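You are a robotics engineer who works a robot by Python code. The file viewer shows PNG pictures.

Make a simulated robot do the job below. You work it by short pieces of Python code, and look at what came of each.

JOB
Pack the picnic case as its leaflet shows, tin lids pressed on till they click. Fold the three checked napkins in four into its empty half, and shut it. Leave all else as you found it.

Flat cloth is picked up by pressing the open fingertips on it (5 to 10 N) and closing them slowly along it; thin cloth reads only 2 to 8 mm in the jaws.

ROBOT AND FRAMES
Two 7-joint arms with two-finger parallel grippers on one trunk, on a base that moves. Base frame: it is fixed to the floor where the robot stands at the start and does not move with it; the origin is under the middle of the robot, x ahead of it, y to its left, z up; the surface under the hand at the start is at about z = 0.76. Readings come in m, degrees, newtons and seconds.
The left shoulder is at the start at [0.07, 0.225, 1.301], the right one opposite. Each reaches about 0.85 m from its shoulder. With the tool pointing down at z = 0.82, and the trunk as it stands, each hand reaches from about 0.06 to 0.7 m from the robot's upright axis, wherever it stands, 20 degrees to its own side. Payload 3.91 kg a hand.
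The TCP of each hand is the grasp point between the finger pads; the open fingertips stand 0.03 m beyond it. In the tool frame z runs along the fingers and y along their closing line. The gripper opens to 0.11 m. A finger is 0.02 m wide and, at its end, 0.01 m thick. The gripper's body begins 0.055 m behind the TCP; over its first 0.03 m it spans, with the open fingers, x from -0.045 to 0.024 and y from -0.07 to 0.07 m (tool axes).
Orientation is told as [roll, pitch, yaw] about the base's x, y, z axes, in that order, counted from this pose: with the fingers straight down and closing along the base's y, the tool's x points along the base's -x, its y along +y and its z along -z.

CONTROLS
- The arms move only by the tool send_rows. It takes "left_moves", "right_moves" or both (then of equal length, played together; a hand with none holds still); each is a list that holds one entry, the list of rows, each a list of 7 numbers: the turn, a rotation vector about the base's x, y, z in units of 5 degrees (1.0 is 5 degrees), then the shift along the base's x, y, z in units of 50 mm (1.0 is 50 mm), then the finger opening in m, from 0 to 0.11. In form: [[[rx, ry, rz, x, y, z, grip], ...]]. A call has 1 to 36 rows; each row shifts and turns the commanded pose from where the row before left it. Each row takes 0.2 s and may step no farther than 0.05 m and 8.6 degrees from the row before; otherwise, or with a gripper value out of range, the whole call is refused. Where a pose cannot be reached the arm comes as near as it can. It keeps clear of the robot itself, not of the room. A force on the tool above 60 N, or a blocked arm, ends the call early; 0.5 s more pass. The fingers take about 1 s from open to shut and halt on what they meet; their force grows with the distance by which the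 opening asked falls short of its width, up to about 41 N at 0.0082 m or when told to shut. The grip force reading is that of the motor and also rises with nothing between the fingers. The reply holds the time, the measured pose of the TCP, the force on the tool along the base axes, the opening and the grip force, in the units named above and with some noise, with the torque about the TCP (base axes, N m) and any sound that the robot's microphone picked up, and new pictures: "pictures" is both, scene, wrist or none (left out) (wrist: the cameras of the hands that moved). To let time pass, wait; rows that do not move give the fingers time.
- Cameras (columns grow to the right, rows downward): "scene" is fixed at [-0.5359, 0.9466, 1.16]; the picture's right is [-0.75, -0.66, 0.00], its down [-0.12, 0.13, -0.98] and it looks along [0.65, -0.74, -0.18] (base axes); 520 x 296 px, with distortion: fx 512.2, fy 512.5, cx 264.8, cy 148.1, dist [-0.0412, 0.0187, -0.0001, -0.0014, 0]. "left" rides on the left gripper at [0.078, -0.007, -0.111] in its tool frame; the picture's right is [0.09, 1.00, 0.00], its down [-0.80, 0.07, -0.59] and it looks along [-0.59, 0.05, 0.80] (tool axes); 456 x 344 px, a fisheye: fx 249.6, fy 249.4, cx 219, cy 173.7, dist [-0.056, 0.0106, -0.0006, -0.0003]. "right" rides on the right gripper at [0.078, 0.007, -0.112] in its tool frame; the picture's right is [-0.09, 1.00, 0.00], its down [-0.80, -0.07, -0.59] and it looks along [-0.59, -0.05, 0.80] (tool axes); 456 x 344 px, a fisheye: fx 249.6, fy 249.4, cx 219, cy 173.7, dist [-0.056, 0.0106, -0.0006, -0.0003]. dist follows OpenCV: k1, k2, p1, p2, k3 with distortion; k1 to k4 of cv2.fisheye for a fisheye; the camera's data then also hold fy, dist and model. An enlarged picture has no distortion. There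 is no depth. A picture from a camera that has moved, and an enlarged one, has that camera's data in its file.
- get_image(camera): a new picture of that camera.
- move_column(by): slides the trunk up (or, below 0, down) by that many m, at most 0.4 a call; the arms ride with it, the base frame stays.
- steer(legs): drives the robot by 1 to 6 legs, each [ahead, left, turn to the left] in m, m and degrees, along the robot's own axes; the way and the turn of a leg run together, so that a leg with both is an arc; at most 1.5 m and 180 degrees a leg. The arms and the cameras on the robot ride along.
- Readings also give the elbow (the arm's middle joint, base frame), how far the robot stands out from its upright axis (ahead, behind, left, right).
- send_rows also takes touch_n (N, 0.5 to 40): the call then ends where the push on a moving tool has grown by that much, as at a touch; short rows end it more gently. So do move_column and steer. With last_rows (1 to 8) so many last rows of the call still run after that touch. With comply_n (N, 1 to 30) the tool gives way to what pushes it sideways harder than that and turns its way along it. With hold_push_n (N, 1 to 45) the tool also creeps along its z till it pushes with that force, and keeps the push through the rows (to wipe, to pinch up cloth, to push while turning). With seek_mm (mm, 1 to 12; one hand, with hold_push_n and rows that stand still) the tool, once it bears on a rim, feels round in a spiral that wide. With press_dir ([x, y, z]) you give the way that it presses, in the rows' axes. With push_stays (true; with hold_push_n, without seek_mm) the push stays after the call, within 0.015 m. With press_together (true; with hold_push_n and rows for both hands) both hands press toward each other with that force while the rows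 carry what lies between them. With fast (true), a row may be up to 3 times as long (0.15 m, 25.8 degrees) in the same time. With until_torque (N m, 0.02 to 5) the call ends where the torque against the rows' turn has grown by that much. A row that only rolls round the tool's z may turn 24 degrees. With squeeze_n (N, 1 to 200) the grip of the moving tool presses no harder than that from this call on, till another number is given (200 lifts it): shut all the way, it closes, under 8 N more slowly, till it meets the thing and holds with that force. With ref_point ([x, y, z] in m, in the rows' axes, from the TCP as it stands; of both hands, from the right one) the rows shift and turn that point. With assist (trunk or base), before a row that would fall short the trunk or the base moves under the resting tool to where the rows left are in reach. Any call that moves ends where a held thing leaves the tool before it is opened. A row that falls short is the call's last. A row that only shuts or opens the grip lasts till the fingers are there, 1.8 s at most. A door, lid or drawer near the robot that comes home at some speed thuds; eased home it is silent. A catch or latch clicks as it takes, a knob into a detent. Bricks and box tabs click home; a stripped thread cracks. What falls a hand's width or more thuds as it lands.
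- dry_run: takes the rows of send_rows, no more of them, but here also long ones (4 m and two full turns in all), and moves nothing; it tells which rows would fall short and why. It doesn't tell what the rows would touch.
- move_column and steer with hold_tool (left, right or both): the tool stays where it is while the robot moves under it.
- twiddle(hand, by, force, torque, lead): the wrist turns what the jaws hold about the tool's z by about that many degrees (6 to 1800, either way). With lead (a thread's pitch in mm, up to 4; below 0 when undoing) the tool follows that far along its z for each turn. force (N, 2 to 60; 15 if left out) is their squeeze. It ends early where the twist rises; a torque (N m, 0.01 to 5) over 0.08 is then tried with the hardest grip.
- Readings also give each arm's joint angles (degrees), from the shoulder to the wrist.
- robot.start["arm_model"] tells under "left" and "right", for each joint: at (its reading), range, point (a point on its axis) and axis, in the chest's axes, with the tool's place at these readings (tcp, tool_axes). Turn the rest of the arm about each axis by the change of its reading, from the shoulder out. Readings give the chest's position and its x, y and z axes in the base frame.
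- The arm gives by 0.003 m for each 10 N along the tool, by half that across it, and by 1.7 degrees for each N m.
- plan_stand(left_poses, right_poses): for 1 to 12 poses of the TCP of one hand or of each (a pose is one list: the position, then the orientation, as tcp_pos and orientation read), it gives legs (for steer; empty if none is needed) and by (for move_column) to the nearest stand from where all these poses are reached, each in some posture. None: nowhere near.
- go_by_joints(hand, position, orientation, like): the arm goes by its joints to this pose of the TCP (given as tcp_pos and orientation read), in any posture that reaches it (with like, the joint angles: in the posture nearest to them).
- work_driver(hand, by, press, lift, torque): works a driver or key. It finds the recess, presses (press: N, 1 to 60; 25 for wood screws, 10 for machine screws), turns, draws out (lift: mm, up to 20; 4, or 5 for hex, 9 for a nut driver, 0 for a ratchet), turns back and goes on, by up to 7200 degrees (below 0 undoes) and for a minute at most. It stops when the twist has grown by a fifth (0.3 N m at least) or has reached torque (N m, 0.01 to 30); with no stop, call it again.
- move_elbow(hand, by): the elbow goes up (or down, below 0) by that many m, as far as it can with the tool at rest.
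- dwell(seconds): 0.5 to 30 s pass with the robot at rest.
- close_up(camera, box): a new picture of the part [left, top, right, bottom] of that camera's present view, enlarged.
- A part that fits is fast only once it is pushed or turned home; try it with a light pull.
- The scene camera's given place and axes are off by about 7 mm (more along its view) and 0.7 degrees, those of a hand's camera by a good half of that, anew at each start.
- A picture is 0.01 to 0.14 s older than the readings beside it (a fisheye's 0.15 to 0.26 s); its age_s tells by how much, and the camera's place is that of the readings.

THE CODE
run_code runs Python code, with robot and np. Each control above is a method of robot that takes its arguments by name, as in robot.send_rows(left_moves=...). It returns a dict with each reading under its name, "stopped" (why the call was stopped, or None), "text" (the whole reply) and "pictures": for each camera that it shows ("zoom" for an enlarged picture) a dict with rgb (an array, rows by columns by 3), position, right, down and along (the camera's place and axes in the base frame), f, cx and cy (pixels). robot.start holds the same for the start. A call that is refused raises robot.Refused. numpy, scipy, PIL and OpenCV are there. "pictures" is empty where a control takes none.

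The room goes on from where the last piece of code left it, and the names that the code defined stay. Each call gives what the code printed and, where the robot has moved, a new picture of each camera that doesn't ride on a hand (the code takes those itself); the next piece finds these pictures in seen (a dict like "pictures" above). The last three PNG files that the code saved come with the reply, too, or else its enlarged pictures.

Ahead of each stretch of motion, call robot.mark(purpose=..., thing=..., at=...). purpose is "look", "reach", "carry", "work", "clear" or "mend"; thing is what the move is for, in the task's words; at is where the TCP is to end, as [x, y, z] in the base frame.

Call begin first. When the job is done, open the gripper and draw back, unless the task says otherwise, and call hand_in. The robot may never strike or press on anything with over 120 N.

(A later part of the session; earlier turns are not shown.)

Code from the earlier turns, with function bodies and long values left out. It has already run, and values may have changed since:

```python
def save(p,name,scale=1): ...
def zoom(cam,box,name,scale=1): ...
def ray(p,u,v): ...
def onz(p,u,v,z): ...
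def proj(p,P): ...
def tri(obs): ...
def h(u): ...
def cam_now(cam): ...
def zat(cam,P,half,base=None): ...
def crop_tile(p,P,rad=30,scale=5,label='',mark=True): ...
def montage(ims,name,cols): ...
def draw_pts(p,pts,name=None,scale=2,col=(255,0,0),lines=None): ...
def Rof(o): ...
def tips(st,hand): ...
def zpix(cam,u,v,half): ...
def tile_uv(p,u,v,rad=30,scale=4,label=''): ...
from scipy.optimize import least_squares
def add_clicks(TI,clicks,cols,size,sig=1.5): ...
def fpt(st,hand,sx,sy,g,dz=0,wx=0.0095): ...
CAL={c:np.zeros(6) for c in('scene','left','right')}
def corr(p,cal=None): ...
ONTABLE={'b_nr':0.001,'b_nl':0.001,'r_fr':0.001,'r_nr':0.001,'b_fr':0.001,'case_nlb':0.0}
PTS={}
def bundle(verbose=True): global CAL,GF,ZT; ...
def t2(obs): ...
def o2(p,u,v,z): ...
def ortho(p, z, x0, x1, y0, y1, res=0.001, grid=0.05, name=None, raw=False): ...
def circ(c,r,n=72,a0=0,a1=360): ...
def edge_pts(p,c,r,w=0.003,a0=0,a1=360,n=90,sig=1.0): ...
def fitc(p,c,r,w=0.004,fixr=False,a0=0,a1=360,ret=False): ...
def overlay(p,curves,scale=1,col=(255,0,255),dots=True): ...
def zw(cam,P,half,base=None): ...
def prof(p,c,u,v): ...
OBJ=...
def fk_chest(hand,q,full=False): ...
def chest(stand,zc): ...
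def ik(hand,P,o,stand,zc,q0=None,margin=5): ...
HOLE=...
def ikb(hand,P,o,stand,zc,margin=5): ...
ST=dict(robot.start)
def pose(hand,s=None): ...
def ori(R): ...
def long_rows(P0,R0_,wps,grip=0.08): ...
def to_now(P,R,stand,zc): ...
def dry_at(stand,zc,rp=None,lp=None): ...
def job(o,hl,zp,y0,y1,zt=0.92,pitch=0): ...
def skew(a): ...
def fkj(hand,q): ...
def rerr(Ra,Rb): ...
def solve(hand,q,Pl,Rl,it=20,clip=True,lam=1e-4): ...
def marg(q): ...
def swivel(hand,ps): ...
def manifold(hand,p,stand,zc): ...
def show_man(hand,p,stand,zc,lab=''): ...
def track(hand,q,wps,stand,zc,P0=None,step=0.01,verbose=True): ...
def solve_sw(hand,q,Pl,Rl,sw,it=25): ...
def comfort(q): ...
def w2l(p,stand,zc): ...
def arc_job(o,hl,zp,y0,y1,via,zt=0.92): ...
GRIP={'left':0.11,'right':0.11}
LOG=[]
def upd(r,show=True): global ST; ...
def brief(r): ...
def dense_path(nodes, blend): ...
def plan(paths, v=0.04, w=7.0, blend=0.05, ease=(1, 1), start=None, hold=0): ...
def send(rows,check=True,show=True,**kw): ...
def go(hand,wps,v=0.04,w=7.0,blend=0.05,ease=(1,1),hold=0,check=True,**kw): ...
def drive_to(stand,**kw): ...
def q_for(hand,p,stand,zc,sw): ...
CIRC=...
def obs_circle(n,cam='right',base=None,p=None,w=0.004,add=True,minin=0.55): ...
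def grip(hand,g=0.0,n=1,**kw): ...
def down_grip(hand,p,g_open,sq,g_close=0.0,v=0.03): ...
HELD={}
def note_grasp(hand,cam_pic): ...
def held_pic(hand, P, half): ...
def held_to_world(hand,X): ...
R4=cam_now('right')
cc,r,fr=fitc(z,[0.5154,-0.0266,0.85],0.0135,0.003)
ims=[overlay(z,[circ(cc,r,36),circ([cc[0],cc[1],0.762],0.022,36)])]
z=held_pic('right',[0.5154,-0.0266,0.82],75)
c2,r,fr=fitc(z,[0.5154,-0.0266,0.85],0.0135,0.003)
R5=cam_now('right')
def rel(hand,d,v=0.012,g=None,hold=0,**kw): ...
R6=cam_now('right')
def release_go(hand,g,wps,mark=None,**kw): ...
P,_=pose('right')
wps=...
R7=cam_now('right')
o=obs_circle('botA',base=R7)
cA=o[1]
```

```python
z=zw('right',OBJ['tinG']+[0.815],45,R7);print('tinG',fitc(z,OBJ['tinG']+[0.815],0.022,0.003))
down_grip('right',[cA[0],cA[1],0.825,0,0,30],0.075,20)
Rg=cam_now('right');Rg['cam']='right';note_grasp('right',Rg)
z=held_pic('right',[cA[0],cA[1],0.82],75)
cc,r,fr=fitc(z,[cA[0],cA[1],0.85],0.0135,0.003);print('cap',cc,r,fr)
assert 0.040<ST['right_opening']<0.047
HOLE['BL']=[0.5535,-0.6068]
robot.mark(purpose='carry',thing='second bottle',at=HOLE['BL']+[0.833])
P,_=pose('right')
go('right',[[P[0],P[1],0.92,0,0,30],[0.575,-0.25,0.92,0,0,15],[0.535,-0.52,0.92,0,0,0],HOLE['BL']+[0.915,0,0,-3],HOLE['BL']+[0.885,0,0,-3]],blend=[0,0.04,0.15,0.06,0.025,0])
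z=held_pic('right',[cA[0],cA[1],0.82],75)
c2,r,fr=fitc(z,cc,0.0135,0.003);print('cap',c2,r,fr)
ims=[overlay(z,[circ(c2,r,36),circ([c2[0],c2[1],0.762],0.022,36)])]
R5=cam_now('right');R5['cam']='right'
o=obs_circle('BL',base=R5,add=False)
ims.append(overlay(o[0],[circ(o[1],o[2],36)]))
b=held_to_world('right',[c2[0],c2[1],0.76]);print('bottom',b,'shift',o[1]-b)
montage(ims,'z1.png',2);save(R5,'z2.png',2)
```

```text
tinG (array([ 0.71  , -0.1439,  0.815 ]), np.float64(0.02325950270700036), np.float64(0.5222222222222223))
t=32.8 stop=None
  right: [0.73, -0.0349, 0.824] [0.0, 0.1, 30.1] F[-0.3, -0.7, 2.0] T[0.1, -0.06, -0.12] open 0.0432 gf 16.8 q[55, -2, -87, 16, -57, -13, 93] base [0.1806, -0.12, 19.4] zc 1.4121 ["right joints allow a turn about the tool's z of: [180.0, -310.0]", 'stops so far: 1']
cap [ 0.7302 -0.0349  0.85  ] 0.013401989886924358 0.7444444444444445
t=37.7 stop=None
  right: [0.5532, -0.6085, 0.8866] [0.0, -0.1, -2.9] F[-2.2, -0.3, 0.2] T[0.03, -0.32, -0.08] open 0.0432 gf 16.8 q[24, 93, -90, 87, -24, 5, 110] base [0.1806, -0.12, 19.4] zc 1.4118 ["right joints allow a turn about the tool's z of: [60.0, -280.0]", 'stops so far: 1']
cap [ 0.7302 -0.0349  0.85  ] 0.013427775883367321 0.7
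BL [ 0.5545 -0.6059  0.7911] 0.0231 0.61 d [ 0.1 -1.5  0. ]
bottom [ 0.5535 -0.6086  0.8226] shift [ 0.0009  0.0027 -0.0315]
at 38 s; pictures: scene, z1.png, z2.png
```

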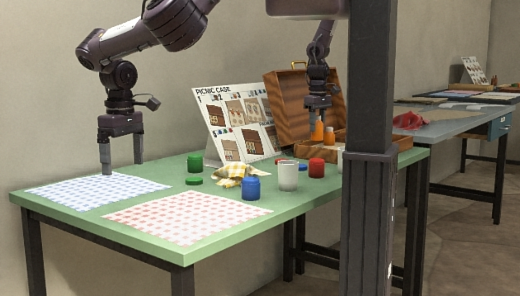

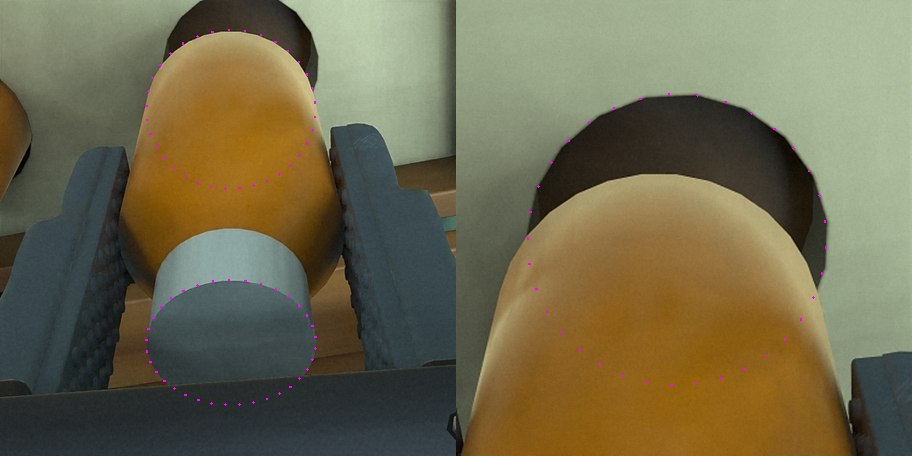

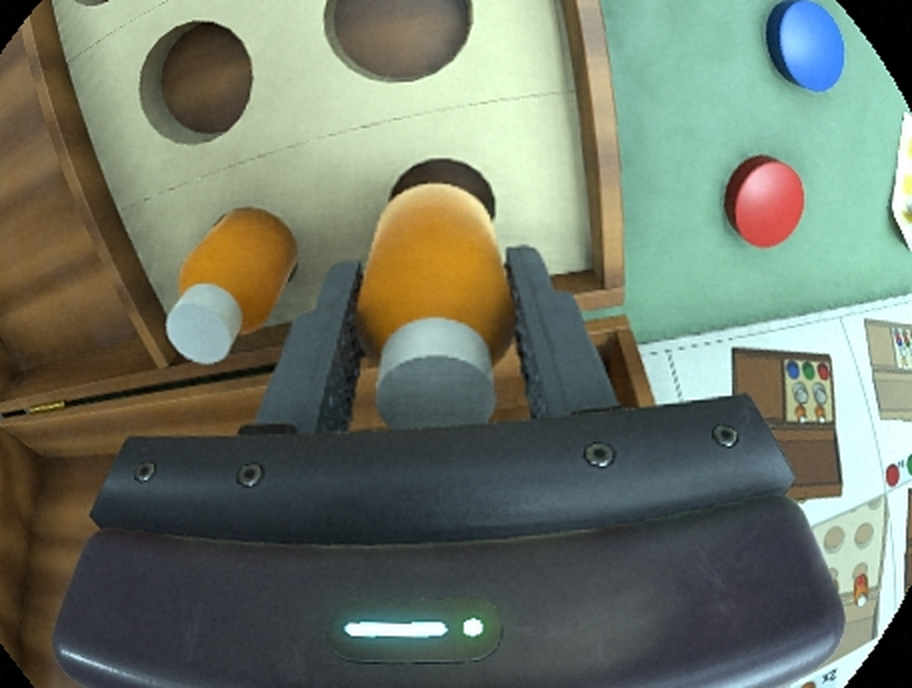

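```python
def insert(hand,shift,free,total,touch=8,**kw):
    g=GRIP[hand];rows=[]
    n=max(1,int(np.ceil(free/0.01)))
    rows+=[[0,0,0,shift[0]/n/.05,shift[1]/n/.05,-free/n/.05,g]]*n
    m=int(np.ceil((total-free)/0.01));rows+=[[0,0,0,0,0,-(total-free)/m/.05,g]]*m
    return send({hand:[[float(a) for a in r] for r in rows]},check=False,touch_n=touch,**kw)
insert('right',[0.0003,0.0026],0.018,0.058)
print(held_to_world('right',[c2[0],c2[1],0.76]))
OBJ['tinG']=[0.709,-0.143]
def J(o,hl,zp,y0,y1,via,zt):
    return [OBJ[o]+[zt,0,0,y0],OBJ[o]+[zp,0,0,y0],OBJ[o]+[zt,0,0,y0]]+[v+[zt,0,0,(y0+y1)/2] for v in via]+[HOLE[hl]+[zt,0,0,y1],HOLE[hl]+[zp+.008,0,0,y1],HOLE[hl]+[zt,0,0,y1]]+[v+[zt,0,0,(y0+y1)/2] for v in via[::-1]]
S2=(0.08,-0.085,15)
seq=[[0.45,-0.57,0.92,0,0,-5],[0.44,-0.4,0.92,0,0,0]]+J('cup1','MR',0.845,10,-10,[[0.45,-0.36]],0.915)[:-1]+J('cup2','ML',0.845,-20,-10,[],0.915)+J('tinR','FL',0.82,-20,-42,[],0.905)+[[0.44,-0.3,0.9,0,0,0]]+J('tinB','FR',0.82,20,-42,[[0.43,-0.3]],0.905)+J('tinG','FM',0.82,20,-42,[[0.45,-0.35]],0.905)
q=track('right',ST['right_joint angles'],seq,S2,1.39)
```

```text
t=40.8 stop=stopped in row 7 (right hand): the force on the tool changed by as much as was asked; the commanded pose now lies on the row's line, as far along as the tool got
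  right: [0.5531, -0.6054, 0.832] [0.1, -0.1, -2.9] F[-2.0, 1.9, -0.4] T[-0.23, -0.26, -0.12] open 0.0432 gf 17.3 q[22, 84, -92, 77, -20, 6, 110] base [0.1806, -0.12, 19.4] zc 1.4118 ["right joints allow a turn about the tool's z of: [60.0, -280.0]", 'stops so far: 1', "stopped in row 7 (right hand): the force on the tool changed by as much as was asked; the commanded pose now lies on the row's line, as far along as the tool got"]
[ 0.5534 -0.6054  0.768 ]
[ 0.45 -0.57  0.92  0.    0.   -5.  ] err 0 marg 47 sw 142 [ 30.  98. -83.  94. -37.   3. 109.] [ 0.27 -0.57  1.41]
[ 0.44 -0.4   0.92  0.    0.    0.  ] err 0 marg 30 sw 124 [ 33.  89. -79. 114. -47. -18. 123.] [ 0.3  -0.57  1.37]
[ 0.35 -0.18  0.92  0.    0.   10.  ] err 0 marg 11 sw 78 [ 35.  52. -82. 122. -73. -46. 155.] [ 0.38 -0.47  1.23]
[ 0.35 -0.18  0.84  0.    0.   10.  ] err 0 marg 14 sw 77 [ 31.  50. -86. 110. -55. -47. 138.] [ 0.37 -0.46  1.21]
[ 0.35 -0.18  0.92  0.    0.   10.  ] err 0 marg 11 sw 77 [ 35.  52. -81. 122. -73. -46. 155.] [ 0.38 -0.47  1.23]
[ 0.45 -0.36  0.92  0.    0.    0.  ] err 0 marg 13 sw 116 [ 34.  82. -77. 114. -52. -22. 128.] [ 0.32 -0.56  1.34]
[  0.47  -0.7    0.92   0.     0.   -10.  ] err 0 marg 31 sw 149 [ 28.  89. -83.  62. -39.  22.  98.] [ 0.3  -0.57  1.37]
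[  0.47  -0.7    0.85   0.     0.   -10.  ] err 0 marg 46 sw 154 [ 25.  78. -85.  49. -34.  24.  98.] [ 0.32 -0.55  1.32]
[  0.47  -0.7    0.92   0.     0.   -10.  ] err 0 marg 45 sw 149 [ 28.  89. -83.  62. -39.  22.  98.] [ 0.3  -0.57  1.37]
[  0.33  -0.46   0.92   0.     0.   -20.  ] err 0 marg 22 sw 153 [ 24. 103. -94. 122. -22. -18. 131.] [ 0.26 -0.57  1.43]
[  0.33  -0.46   0.84   0.     0.   -20.  ] err 0 marg 24 sw 157 [ 22.  90. -97. 109. -16. -18. 130.] [ 0.29 -0.57  1.37]
[  0.33  -0.46   0.92   0.     0.   -20.  ] err 0 marg 22 sw 153 [ 24. 103. -94. 122. -22. -18. 131.] [ 0.26 -0.57  1.43]
[  0.47  -0.61   0.92   0.     0.   -10.  ] err 0 marg 23 sw 143 [ 29.  95. -82.  84. -38.   9. 109.] [ 0.28 -0.57  1.4 ]
[  0.47  -0.61   0.85   0.     0.   -10.  ] err 0 marg 47 sw 147 [ 27.  85. -85.  74. -32.   9. 109.] [ 0.3  -0.56  1.35]
[  0.47  -0.61   0.92   0.     0.   -10.  ] err 0 marg 46 sw 143 [ 29.  95. -82.  84. -38.   9. 109.] [ 0.28 -0.57  1.4 ]
[  0.37  -0.35   0.9    0.     0.   -20.  ] err 0 marg 21 sw 124 [ 29.  87. -85. 123. -41. -29. 147.] [ 0.3  -0.56  1.36]
[  0.37  -0.35   0.82   0.     0.   -20.  ] err 0 marg 23 sw 127 [ 25.  74. -88. 107. -30. -29. 140.] [ 0.32 -0.54  1.3 ]
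[  0.37  -0.35   0.9    0.     0.   -20.  ] err 0 marg 21 sw 124 [ 29.  87. -85. 123. -41. -29. 147.] [ 0.3  -0.56  1.36]
[  0.38  -0.59   0.9    0.     0.   -42.  ] err 0 marg 22 sw 157 [ 24. 102. -93.  99. -22.   3. 145.] [ 0.26 -0.57  1.43]
[  0.38  -0.59   0.83   0.     0.   -42.  ] err 0 marg 26 sw 161 [ 22.  89. -96.  85. -16.   3. 146.] [ 0.29 -0.57  1.37]
[  0.38  -0.59   0.9    0.     0.   -42.  ] err 0 marg 26 sw 157 [ 25. 102. -93.  99. -22.   3. 145.] [ 0.26 -0.57  1.43]
[ 0.44 -0.3   0.9   0.    0.    0.  ] err 0 marg 28 sw 106 [ 36.  73. -79. 114. -56. -29. 136.] [ 0.34 -0.54  1.31]
[ 0.37 -0.04  0.9   0.    0.   20.  ] err 0 marg 1 sw 68 [ 44.  23. -85. 101. -83. -44. 158.] [ 0.42 -0.33  1.19]
[ 0.37 -0.04  0.82  0.    0.   20.  ] err 0 marg 3 sw 69 [ 39.  22. -91.  88. -63. -45. 140.] [ 0.4  -0.33  1.17]
[ 0.37 -0.04  0.9   0.    0.   20.  ] err 0 marg 1 sw 68 [ 44.  23. -85. 101. -83. -44. 158.] [ 0.42 -0.33  1.19]
[  0.43  -0.3    0.9    0.     0.   -11.  ] err 0 marg 1 sw 106 [ 34.  74. -78. 116. -56. -30. 147.] [ 0.34 -0.54  1.31]
[  0.38  -0.74   0.9    0.     0.   -42.  ] err 0 marg 25 sw 166 [ 21.  95. -96.  67. -18.  27. 138.] [ 0.28 -0.57  1.4 ]
[  0.38  -0.74   0.83   0.     0.   -42.  ] err 0 marg 28 sw 173 [ 17.  79. -99.  50.  -9.  29. 144.] [ 0.3  -0.56  1.32]
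[  0.38  -0.74   0.9    0.     0.   -42.  ] err 0 marg 29 sw 166 [ 22.  95. -96.  67. -18.  27. 138.] [ 0.28 -0.57  1.4 ]
[  0.43  -0.3    0.9    0.     0.   -11.  ] err 0 marg 25 sw 107 [ 35.  74. -78. 116. -56. -29. 147.] [ 0.34 -0.54  1.31]
[ 0.71 -0.14  0.9   0.    0.   20.  ] err 0 marg 12 sw 109 [ 65.  18. -82.  34. -70. -13.  97.] [ 0.48 -0.28  1.27]
[ 0.71 -0.14  0.82  0.    0.   20.  ] err 4 marg 1 sw -148 [  61.   -1. -146.   11.  -39.   38.  131.] [ 0.45 -0.2   1.23]
[ 0.71 -0.14  0.9   0.    0.   20.  ] err 0 marg 8 sw 132 [  75.   17. -115.   42.  -59.   11.  116.] [ 0.49 -0.28  1.31]
[  0.45  -0.35   0.9    0.     0.   -11.  ] err 0 marg 25 sw 122 [  68.   79. -115.  113.  -47.  -20.  143.] [ 0.35 -0.54  1.36]
[  0.38  -0.66   0.9    0.     0.   -42.  ] err 0 marg 23 sw 150 [  64.  103. -124.   84.  -31.   11.  132.] [ 0.23 -0.58  1.4 ]
[  0.38  -0.66   0.83   0.     0.   -42.  ] err 0 marg 7 sw 172 [  57.   84. -140.   71.   -8.   16.  149.] [ 0.31 -0.56  1.36]
[  0.38  -0.66   0.9    0.     0.   -42.  ] err 0 marg 8 sw 149 [  66.  103. -125.   84.  -32.   11.  131.] [ 0.23 -0.58  1.4 ]
[  0.45  -0.35   0.9    0.     0.   -11.  ] err 0 marg 22 sw 122 [  70.   79. -117.  113.  -46.  -20.  143.] [ 0.35 -0.54  1.36]
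at 41 s; pictures: scene
```

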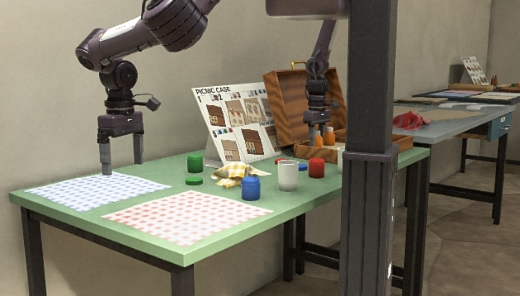

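```python
S2=(0.10,-0.08,15)
P,_=pose('right')
release_go('right',0.062,[[P[0],P[1],0.915,0,0,-3,0.062],[0.535,-0.585,0.925,0,0,-5,0.075]],('second bottle','cup',OBJ['cup2']+[0.845]),blend=0.02)
zc=ST['chest position'][2]
print(dry_at(S2,zc,seq[:20])['text'])
print(dry_at(S2,zc,seq[:2]+seq[21:])['text'])
R8=cam_now('right');R8['cam']='right';save(R8,'z1.png',2)
for n in('ML','MR'): obs_circle(n,base=R8,add=False)
```

```text
t=43.3 stop=None
  right: [0.5348, -0.5852, 0.9256] [-0.1, -0.1, -4.9] F[0.1, -0.2, 2.4] T[-0.02, 0.13, -0.37] open 0.0751 gf 0.1 q[24, 102, -88, 100, -25, 2, 114] base [0.1807, -0.12, 19.4] zc 1.4119 ["right joints allow a turn about the tool's z of: [60.0, -290.0]", 'stops so far: 1']
every row is in reach
every row is in reach
ML [ 0.4657 -0.6111  0.7911] 0.0291 1.0 d [ 0.  -1.3  0. ]
MR [ 0.4708 -0.7022  0.7911] 0.0291 1.0 d [ 0.2 -1.1  0. ]
at 43 s; pictures: scene, z1.png
```

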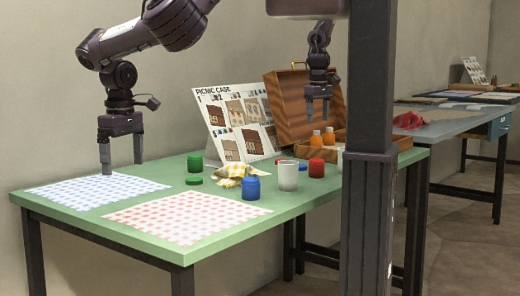

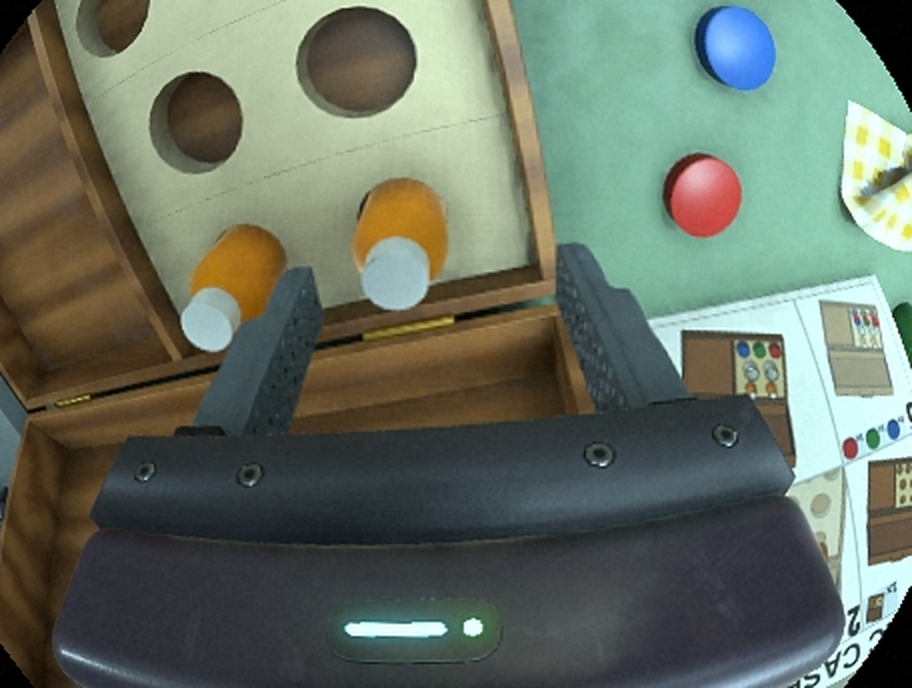

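```python
drive_to(S2)
HOLE['ML']=[0.4657,-0.6108];HOLE['MR']=[0.4708,-0.7020]
go('right',[OBJ['cup2']+[0.915,0,0,-15,0.088],OBJ['cup2']+[0.895,0,0,-15]],blend=0.03)
R9=cam_now('right');R9['cam']='right';save(R9,'z1.png',2)
def fit_rim(z,c):
    c=np.array(c,float)
    c,r,fr=fitc(z,c,0.029,0.004)
    # the rim has two edges; fit both with a narrow window
    out=[]
    for r0 in (0.028,0.030):
        cc=c.copy();rr=r0
        for it in range(3):
            E=edge_pts(z,cc,rr,0.0009)
            s=least_squares(lambda x:np.hypot(E[:,0]-x[0],E[:,1]-x[1])-x[2],[cc[0],cc[1],rr],loss='cauchy',f_scale=0.0003,x_scale=0.001);cc[:2]=s.x[:2];rr=s.x[2]
        out.append((cc,rr,(np.abs(s.fun)<0.0004).mean()))
    print(out);return out
z=zw('right',OBJ['cup2']+[0.84],70,R9);o=fit_rim(z,OBJ['cup2']+[0.84])
overlay(z,[circ(a[0],a[1],36) for a in o],2).save('z2.png')
```

```text
t=45.0 stop=None
  right: [0.4164, -0.57, 0.9265] [-0.1, -0.2, -9.3] F[-0.2, -1.3, 0.0] T[0.08, -0.03, -0.09] open 0.0751 gf 0.0 q[24, 101, -88, 100, -25, 2, 114] base [0.1002, -0.0791, 15.2] zc 1.4119 ['stops so far: 1']
t=46.7 stop=None
  right: [0.3305, -0.4577, 0.8942] [-0.2, 0.2, -15.1] F[1.5, 0.4, 2.4] T[-0.27, 0.32, -0.29] open 0.0863 gf 0.1 q[18, 96, -96, 116, -13, -20, 124] base [0.1005, -0.0793, 15.2] zc 1.4119 ["right joints allow a turn about the tool's z of: [50.0, -290.0]", 'stops so far: 1']
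[(array([ 0.3292, -0.4585,  0.84  ]), np.float64(0.028905158353781348), np.float64(0.6555555555555556)), (array([ 0.3291, -0.4573,  0.84  ]), np.float64(0.029935094731348123), np.float64(1.0))]
at 47 s; pictures: scene, z1.png, z2.png
```

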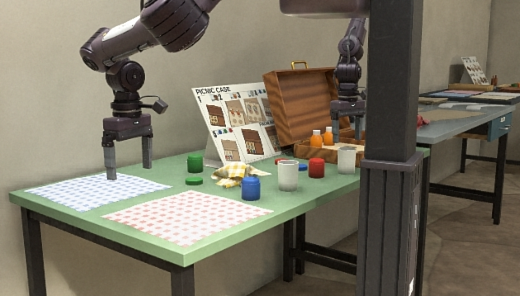

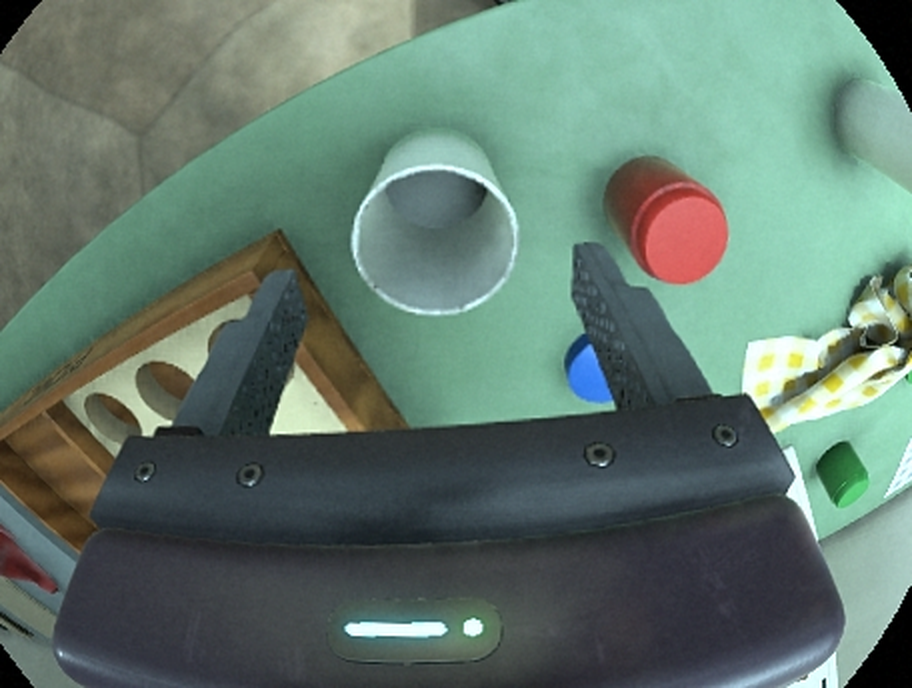

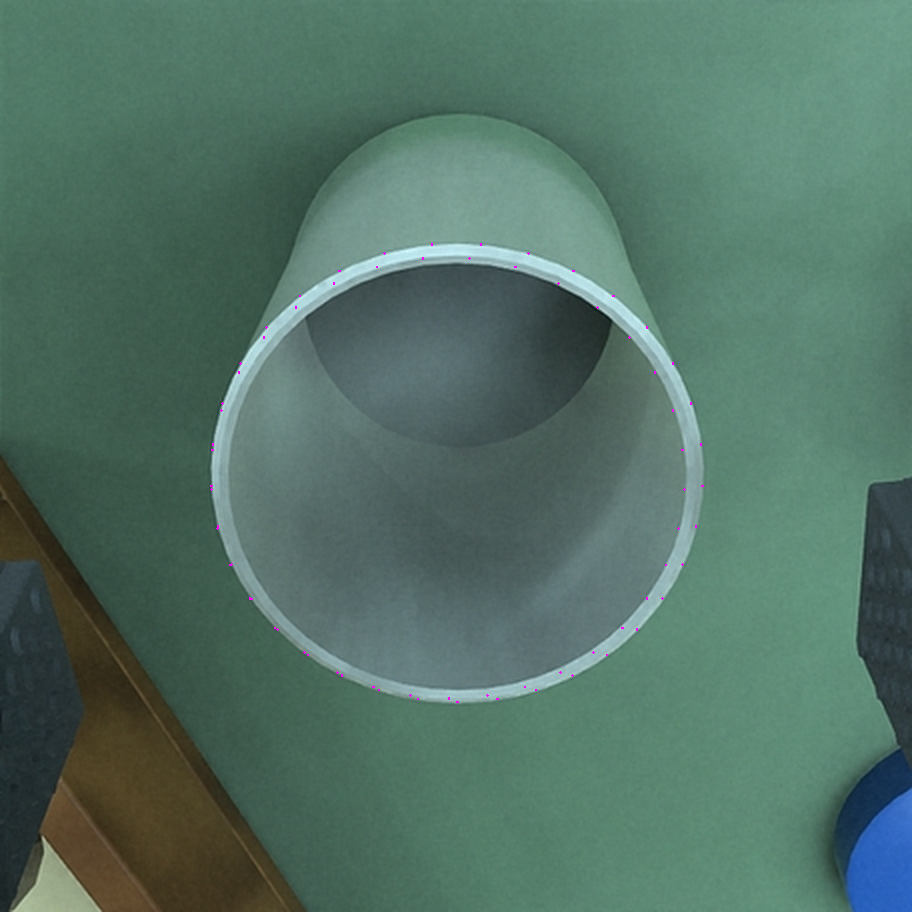

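```python
def near_arc(hand,half=70):
    H=HELD[hand];d=H['R'][:,0];a=np.degrees(np.arctan2(d[1],d[0]));return a-half,a+half
def held_cup(c,lab=''):
    z=held_pic('right',[c[0],c[1],0.825],100)
    top,r,fr=fitc(z,[c[0],c[1],0.84],0.030,0.0013,fixr=True)
    a0,a1=near_arc('right',55)
    bot,rb,fb=fitc(z,[c[0],c[1],0.762],0.0277,0.003,fixr=True,a0=a0,a1=a1)
    print(lab,'rim',top,round(fr,2),'bottom',bot,round(fb,2))
    return top,bot,overlay(z,[circ(top,r,36),circ(bot,rb,24,a0,a1)])
cC=o[1][0]
down_grip('right',[cC[0],cC[1],0.84,0,0,-15],0.086,15)
Rg=cam_now('right');Rg['cam']='right';note_grasp('right',Rg)
t0,b0,im0=held_cup(cC,'at grip')
assert 0.055<ST['right_opening']<0.063
robot.mark(purpose='carry',thing='cup',at=HOLE['MR']+[0.848])
P,_=pose('right')
go('right',[[P[0],P[1],0.915,0,0,-15],HOLE['MR']+[0.92,0,0,-5],HOLE['MR']+[0.897,0,0,-5]],blend=[0,0.03,0.03,0])
t1,b1,im1=held_cup(cC,'over hole')
R5=cam_now('right');R5['cam']='right'
o=obs_circle('MR',base=R5,add=False,minin=0.4)
print('shift',o[1]-held_to_world('right',b1),o[1]-held_to_world('right',[t1[0],t1[1],0.76]))
montage([im0,im1,overlay(o[0],[circ(o[1],o[2],36)])],'z1.png',3)
```

```text
t=50.3 stop=None
  right: [0.3291, -0.4577, 0.8398] [0.2, 0.0, -15.0] F[-1.0, 1.0, 0.5] T[-0.18, -0.15, -0.15] open 0.0593 gf 11.7 q[16, 86, -97, 106, -9, -19, 124] base [0.1005, -0.0793, 15.2] zc 1.4119 ["right joints allow a turn about the tool's z of: [50.0, -290.0]", 'stops so far: 1']
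at grip rim [ 0.329  -0.4578  0.84  ] 0.78 bottom [ 0.3289 -0.4577  0.762 ] 1.0
t=53.0 stop=None
  right: [0.4711, -0.702, 0.8967] [-0.4, -0.1, -5.1] F[-0.7, -1.2, 0.1] T[0.18, -0.13, -0.12] open 0.0593 gf 12.2 q[19, 87, -81, 61, -30, 22, 97] base [0.1005, -0.0793, 15.2] zc 1.4119 ["right joints allow a turn about the tool's z of: [70.0, -270.0]", 'stops so far: 1']
over hole rim [ 0.3289 -0.4577  0.84  ] 0.5 bottom [ 0.3288 -0.4577  0.762 ] 1.0
MR [ 0.4697 -0.7038  0.7911] 0.029 0.62 d [-0.9 -2.6  0. ]
shift [-0.0012 -0.0009 -0.0278] [-0.0012 -0.0009 -0.0258]
at 53 s; pictures: scene, z1.png
```

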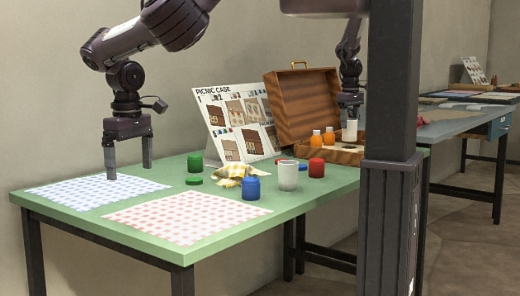

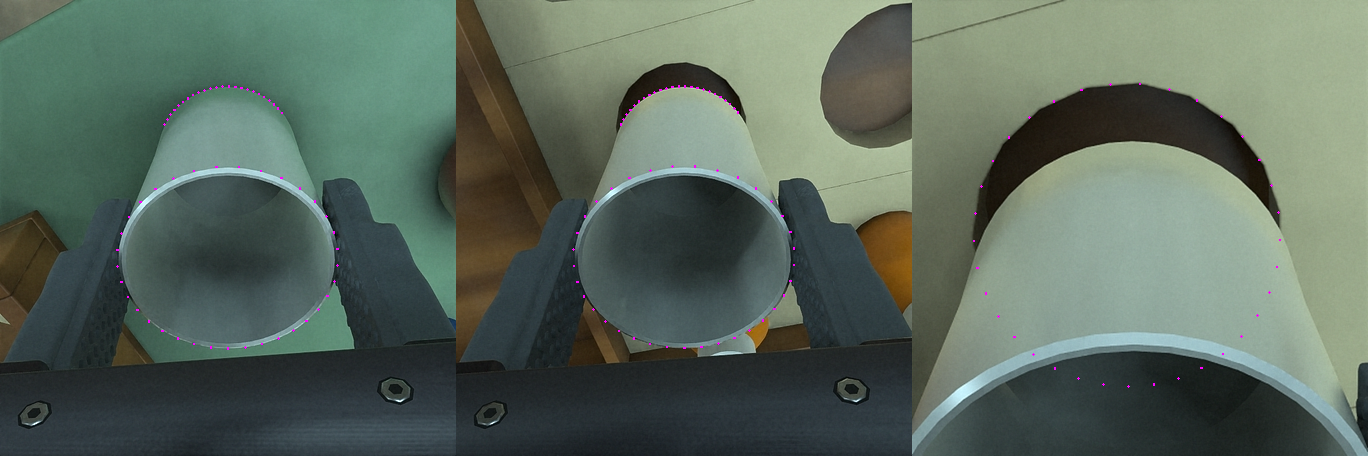

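```python
insert('right',[-0.0012,-0.0009],0.016,0.054)
print(held_to_world('right',[b1[0],b1[1],0.76]))
R6=cam_now('right');R6['cam']='right';save(R6,'z2.png',2)
```

```text
t=55.9 stop=stopped in row 6 (right hand): the force on the tool changed by as much as was asked; the commanded pose now lies on the row's line, as far along as the tool got
  right: [0.4703, -0.703, 0.8474] [0.0, -0.4, -5.1] F[-0.8, -0.2, 1.7] T[0.01, -0.04, -0.14] open 0.0593 gf 11.8 q[17, 76, -82, 48, -27, 25, 96] base [0.1005, -0.0793, 15.2] zc 1.4118 ["right joints allow a turn about the tool's z of: [340.0, -290.0]", 'stops so far: 1', "stopped in row 6 (right hand): the force on the tool changed by as much as was asked; the commanded pose now lies on the row's line, as far along as the tool got"]
[ 0.4705 -0.7034  0.7676]
at 56 s; pictures: scene, z2.png
```

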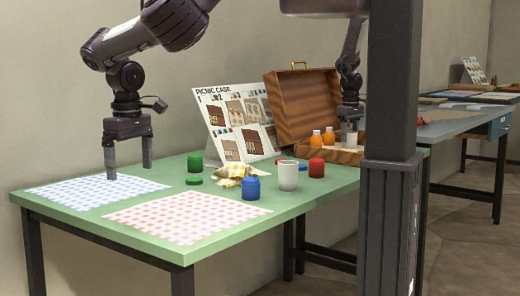

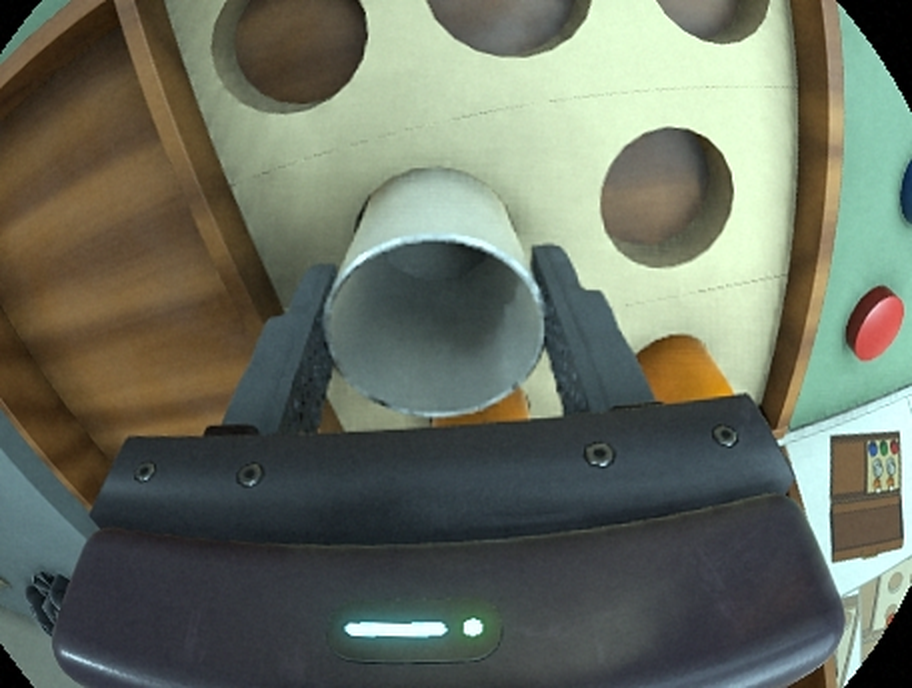

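```python
P,_=pose('right')
wps=[[P[0],P[1],0.915,0,0,-5,0.074],[0.44,-0.38,0.915,0,0,5,0.088],OBJ['cup1']+[0.91,0,0,15],OBJ['cup1']+[0.895,0,0,15]]
release_go('right',0.074,wps,('cup','second cup',OBJ['cup1']+[0.84]),blend=[0,0.025,0.15,0.03,0])
R9=cam_now('right');R9['cam']='right';save(R9,'z1.png',2)
z=zw('right',OBJ['cup1']+[0.84],70,R9)
c,r,fr=fitc(z,OBJ['cup1']+[0.84],0.0299,0.003,fixr=True);print(c,r,fr)
o=fit_rim(z,c)
overlay(z,[circ(a[0],a[1],36) for a in o[1:]],2).save('z2.png')
```

```text
t=61.4 stop=None
  right: [0.3509, -0.1797, 0.896] [-0.1, 0.1, 15.3] F[0.5, 1.2, 1.7] T[-0.15, 0.06, -0.1] open 0.0874 gf 0.0 q[24, 52, -78, 118, -62, -52, 137] base [0.1005, -0.0793, 15.2] zc 1.4116 ["right joints allow a turn about the tool's z of: [220.0, -340.0]", 'stops so far: 1']
[ 0.3512 -0.1799  0.84  ] 0.0299 0.9666666666666667
[(array([ 0.35  , -0.1802,  0.84  ]), np.float64(0.028842148951078075), np.float64(0.6555555555555556)), (array([ 0.3512, -0.1798,  0.84  ]), np.float64(0.029861731046655467), np.float64(0.9777777777777777))]
at 61 s; pictures: scene, z1.png, z2.png
```

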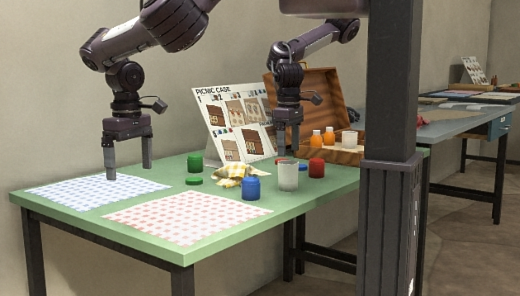

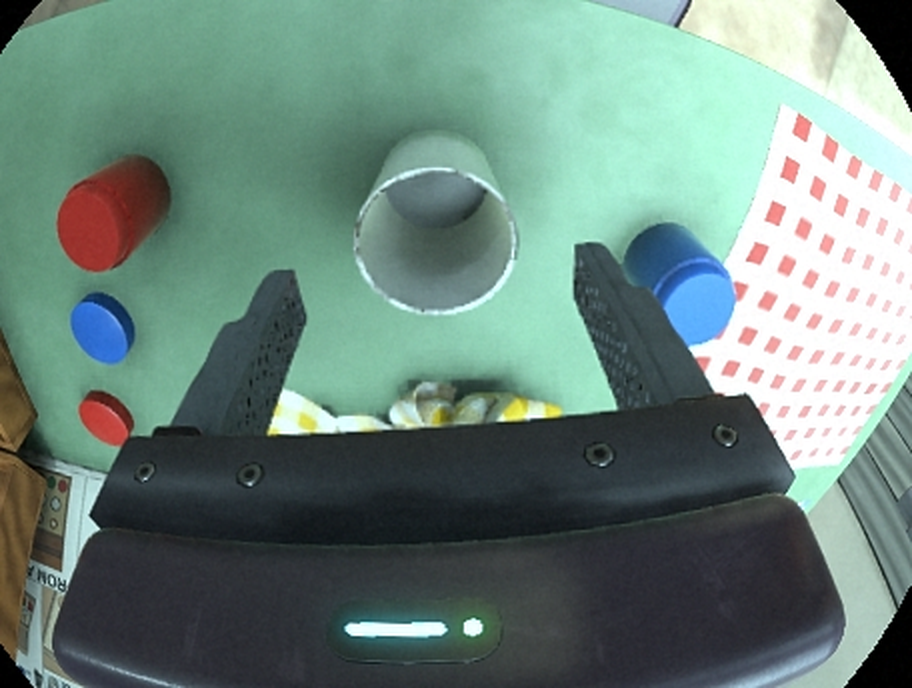

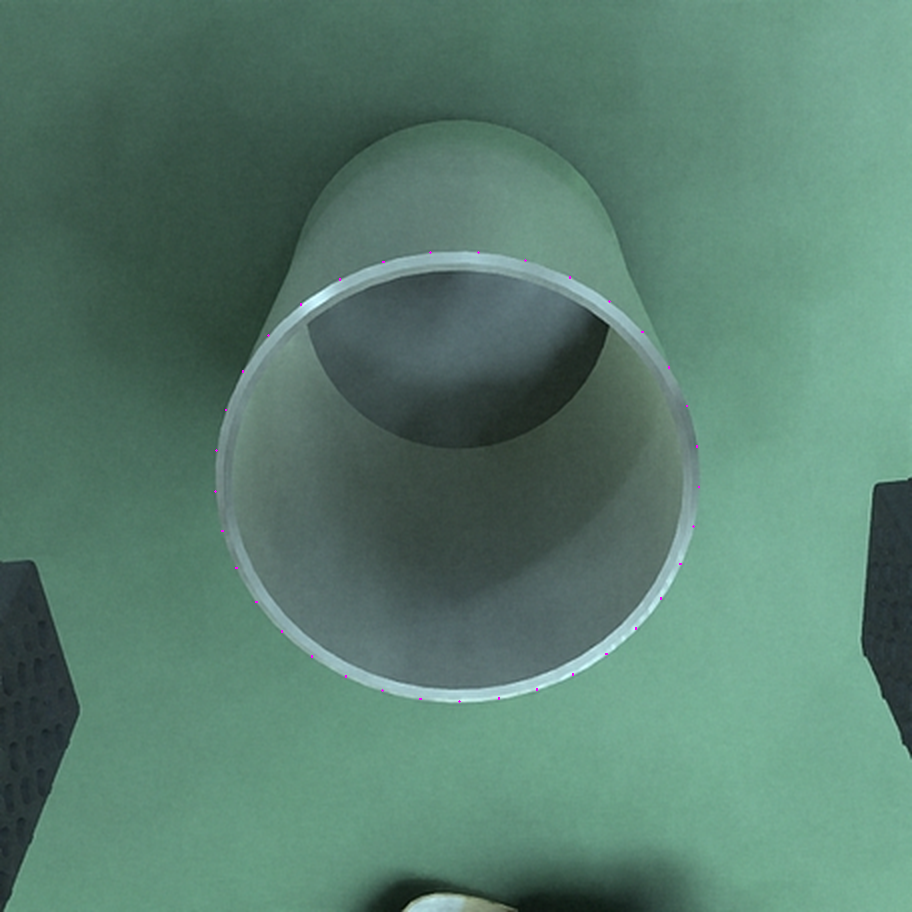

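```python
cC=o[1][0]
down_grip('right',[cC[0],cC[1],0.84,0,0,15],0.086,15)
Rg=cam_now('right');Rg['cam']='right';note_grasp('right',Rg)
t0,b0,im0=held_cup(cC,'at grip')
assert 0.055<ST['right_opening']<0.063
HOLE['ML']=[0.4652,-0.6116]
robot.mark(purpose='carry',thing='second cup',at=HOLE['ML']+[0.848])
P,_=pose('right')
go('right',[[P[0],P[1],0.915,0,0,15],[0.435,-0.37,0.915,0,0,5],HOLE['ML']+[0.915,0,0,-5],HOLE['ML']+[0.897,0,0,-5]],blend=[0,0.03,0.15,0.03,0])
t1,b1,im1=held_cup(cC,'over hole')
R5=cam_now('right');R5['cam']='right'
o=obs_circle('ML',base=R5,add=False,minin=0.4)
sh=o[1]-held_to_world('right',b1);print('shift',sh,o[1]-held_to_world('right',[t1[0],t1[1],0.76]))
montage([im0,im1,overlay(o[0],[circ(o[1],o[2],36)])],'z1.png',3)
```

```text
t=65.4 stop=None
  right: [0.3518, -0.1802, 0.8395] [0.0, 0.2, 14.8] F[-2.3, -0.9, -0.9] T[-0.13, -0.5, -0.32] open 0.059 gf 12.0 q[23, 50, -84, 108, -47, -50, 125] base [0.1005, -0.0793, 15.2] zc 1.4116 ["right joints allow a turn about the tool's z of: [200.0, -330.0]", 'stops so far: 1']
at grip rim [ 0.3523 -0.1803  0.84  ] 0.62 bottom [ 0.352  -0.1804  0.762 ] 1.0
t=67.3 stop=stopped in row 8 (right hand): the held thing left the tool; the commanded pose is now the measured one
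  right: [0.4267, -0.3729, 0.9151] [0.2, -0.2, 5.4] F[-2.6, -1.6, 2.3] T[0.23, -0.23, -0.24] open 0.0471 gf 0.0 q[19, 86, -72, 117, -41, -24, 118] base [0.1005, -0.0793, 15.2] zc 1.4116 ["right joints allow a turn about the tool's z of: [50.0, -290.0]", 'stops so far: 1', 'stopped in row 8 (right hand): the held thing left the tool; the commanded pose is now the measured one']
over hole rim [ 0.3496 -0.1795  0.84  ] 0.4 bottom [ 0.3499 -0.1778  0.762 ] 0.42
ML [ 0.4651 -0.6091  0.7911] 0.029 1.0 d [-0.6  0.7  0. ]
shift [ 0.0393 -0.2392 -0.0465] [ 0.0399 -0.2376 -0.0445]
at 70 s; pictures: scene, z1.png
```

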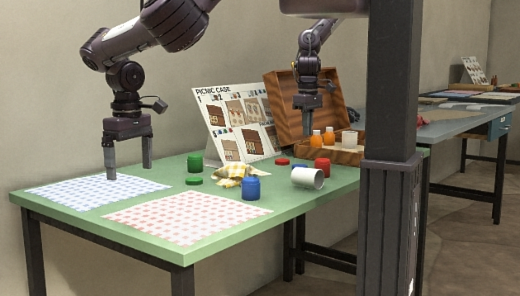

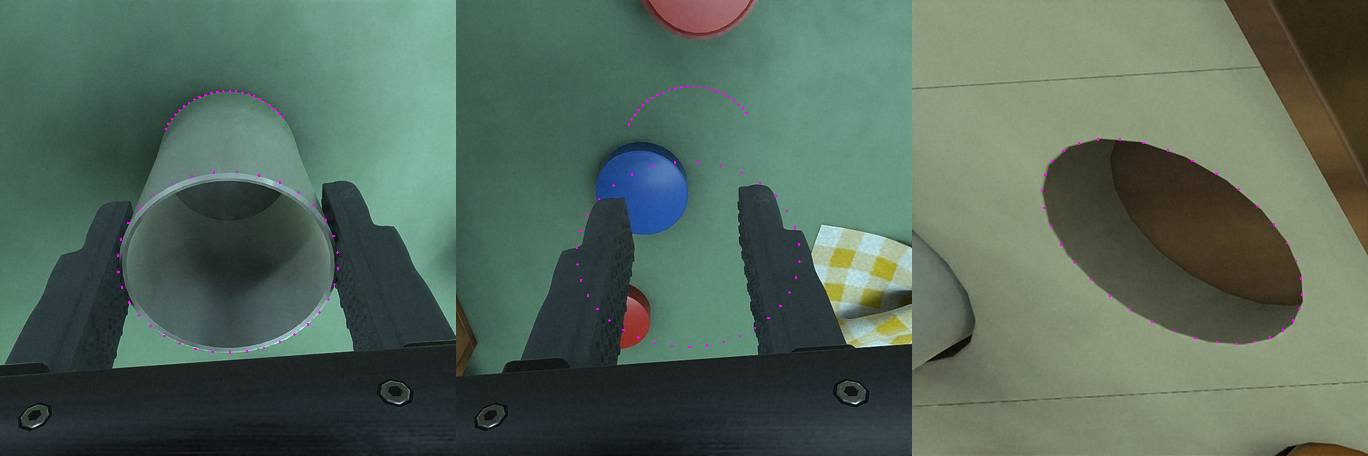

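```python
R10=cam_now('right');R10['cam']='right';save(R10,'z1.png',2)
s=zpix('scene',305,172,43);save(s,'z2.png',2);SC1=s
z=zpix('right',300,40,70);save(z,'z3.png',2);RC1=z
print(LOG[-1]['text'])
```

```text
clock: 67.3
left_tcp_pos: [0.4369, 0.2892, 0.9103]
left_orientation: [0.1, 0.1, 14.9]
left_wrist_force: [1.2, -0.6, -0.1]
left_ft_torque: [0.03, 0.27, -0.02]
left_opening: 0.11
left_grasp_force: 0.0
left_joint angles: [23.1, 43.5, -39.3, 86.7, -79.5, -41.3, 108.0]
left_elbow: [0.158, 0.373, 1.21]
right_tcp_pos: [0.4267, -0.3729, 0.9151]
right_orientation: [0.2, -0.2, 5.4]
right_wrist_force: [-2.6, -1.6, 2.3]
right_ft_torque: [0.23, -0.23, -0.24]
right_opening: 0.0471
right_grasp_force: 0.0
right_joint angles: [19.3, 86.4, -72.4, 116.9, -40.8, -24.5, 118.1]
right_elbow: [0.323, -0.562, 1.378]
right joints allow a turn about the tool's z of: [50.0, -290.0]
trunk travel left (down, up): [-0.907, 0.033]
robot x, y, heading: [0.1005, -0.0793, 15.2]
stands out: [0.49, 0.26, 0.5, 0.59]
chest position: [0.1049, -0.0804, 1.4116]
chest axes: [[0.9656, 0.2601, -0.0025], [-0.2601, 0.9656, 0.0009], [0.0026, -0.0002, 1.0]]
stops so far: 1
stopped in row 8 (right hand): the held thing left the tool; the commanded pose is now the measured one
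at 70 s; pictures: z1.png, z2.png, z3.png
```

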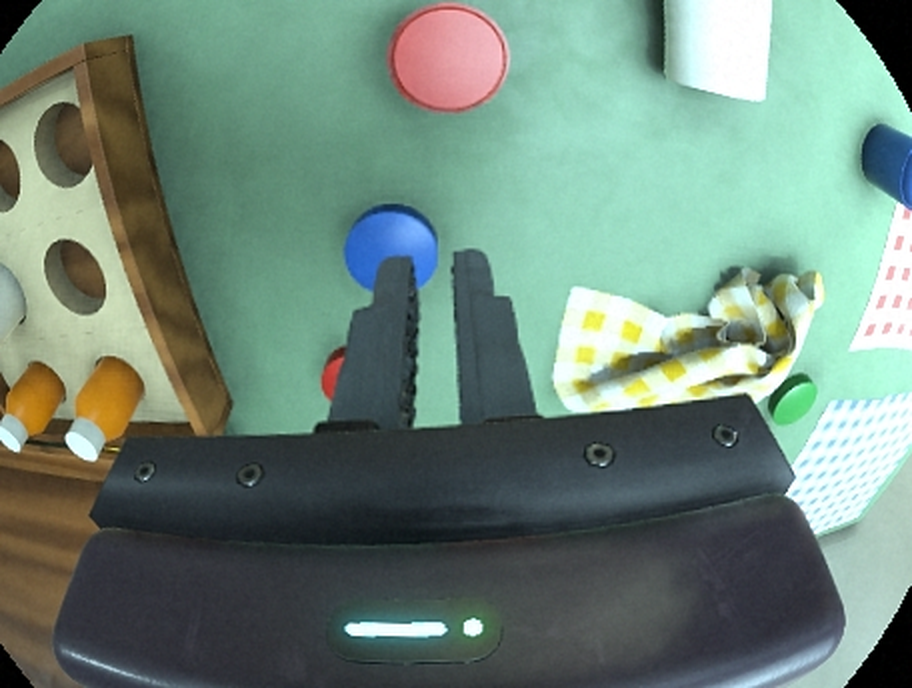

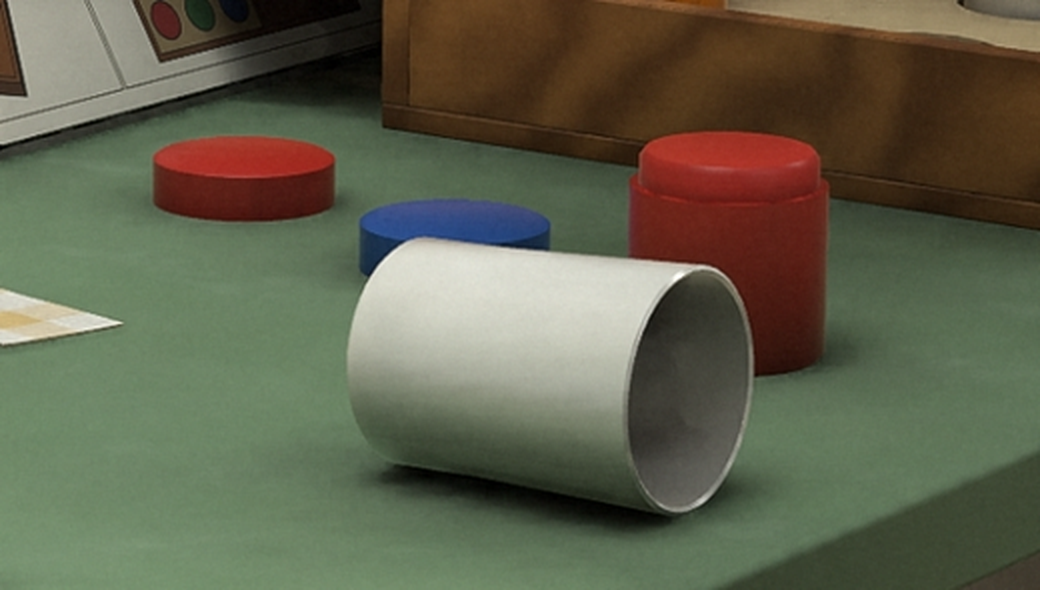

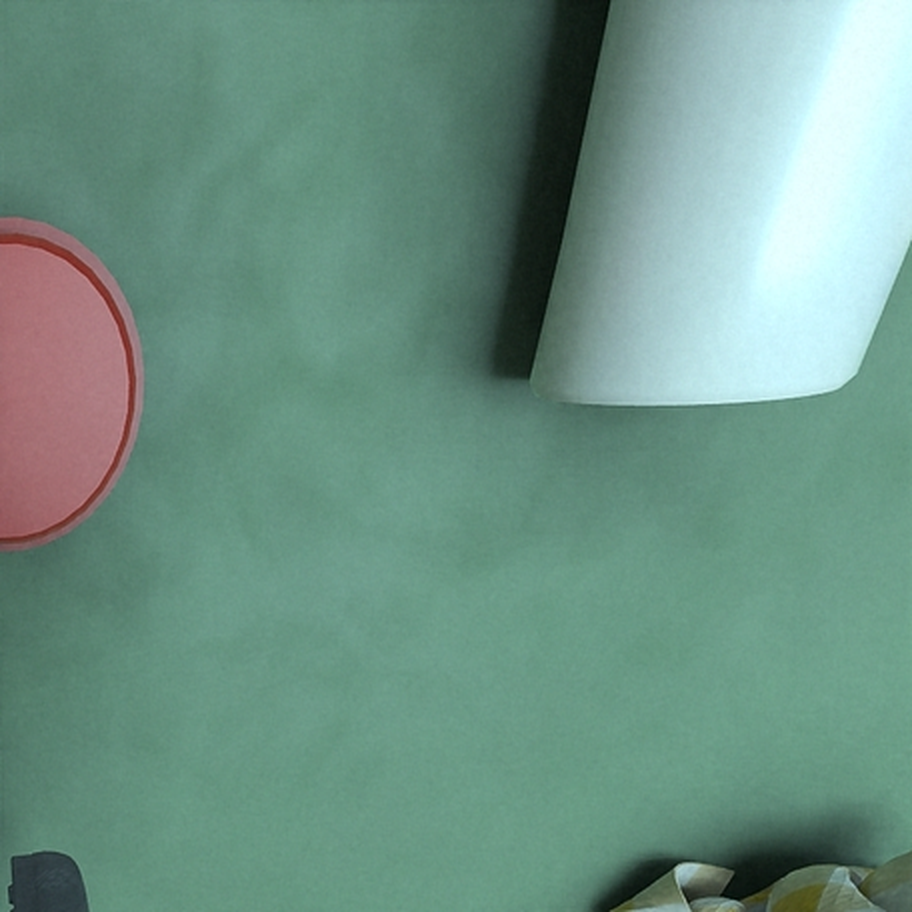

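```python
def ring(c,ax,r,n=48):
    ax=np.array(ax,float)/np.linalg.norm(ax);e1=np.cross(ax,[0.1,1,0.05]);e1/=np.linalg.norm(e1);e2=np.cross(ax,e1)
    a=np.linspace(0,2*np.pi,n,endpoint=False);return np.array(c)+r*(np.outer(np.cos(a),e1)+np.outer(np.sin(a),e2))
def cup_lying(x,y,hd):
    u=np.array([np.cos(np.radians(hd)),np.sin(np.radians(hd)),0]) # mouth -> bottom
    m=np.array([x,y,0.79]);b=m+u*0.08+[0,0,-0.002];return m,b
def cup_curves(m,b): return [ring(m,m-b,0.0298),ring(b+(m-b)*0.025,m-b,0.0278)]
def ext(p,pts):
    uv=proj(corr(p),pts)*2+0.5;return uv
m0=o2(SC1,690,388,0.79);print(m0)
def f(x):
    m,b=cup_lying(*x);A,B=cup_curves(m,b);a=ext(SC1,ring(m,m-b,0.0298,200));bb=ext(SC1,ring(b+(m-b)*0.02,m-b,0.0278,200));r=ext(RC1,ring(b+(m-b)*0.01,m-b,0.0275,200))
    return [(a[:,0].max()-755)/4,(a[:,0].min()-622)/8,(a[:,1].max()-516)/4,(bb[:,0].min()-347)/4,(r[:,0].min()-531)/4,(r[:,0].max()-858)/4,(r[:,1].max()-405)/4]
s=least_squares(f,[m0[0],m0[1],5],x_scale=[.001,.001,1]);print(s.x,s.fun)
mL,bL=cup_lying(*s.x);HDL=s.x[2];print(mL,bL)
montage([overlay(SC1,cup_curves(mL,bL)),overlay(RC1,cup_curves(mL,bL))],'z1.png',2)
R10=cam_now('right');R10['cam']='right';print(ST['right_opening'])
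z=zpix('right',225,30,35);c=o2(R10,449,58,0.815);print('tinR',fitc(z,c,0.022,0.003))
```

```text
[ 0.2823 -0.2357  0.79  ]
[ 0.2816 -0.2343  4.3687] [-0.6414  0.24   -0.3791  0.4362  0.5775 -0.4686 -0.1674]
[ 0.2816 -0.2343  0.79  ] [ 0.3614 -0.2282  0.788 ]
0.0471
tinR (array([ 0.3615, -0.3667,  0.815 ]), np.float64(0.021872449013576947), np.float64(1.0))
at 70 s; pictures: z1.png
```

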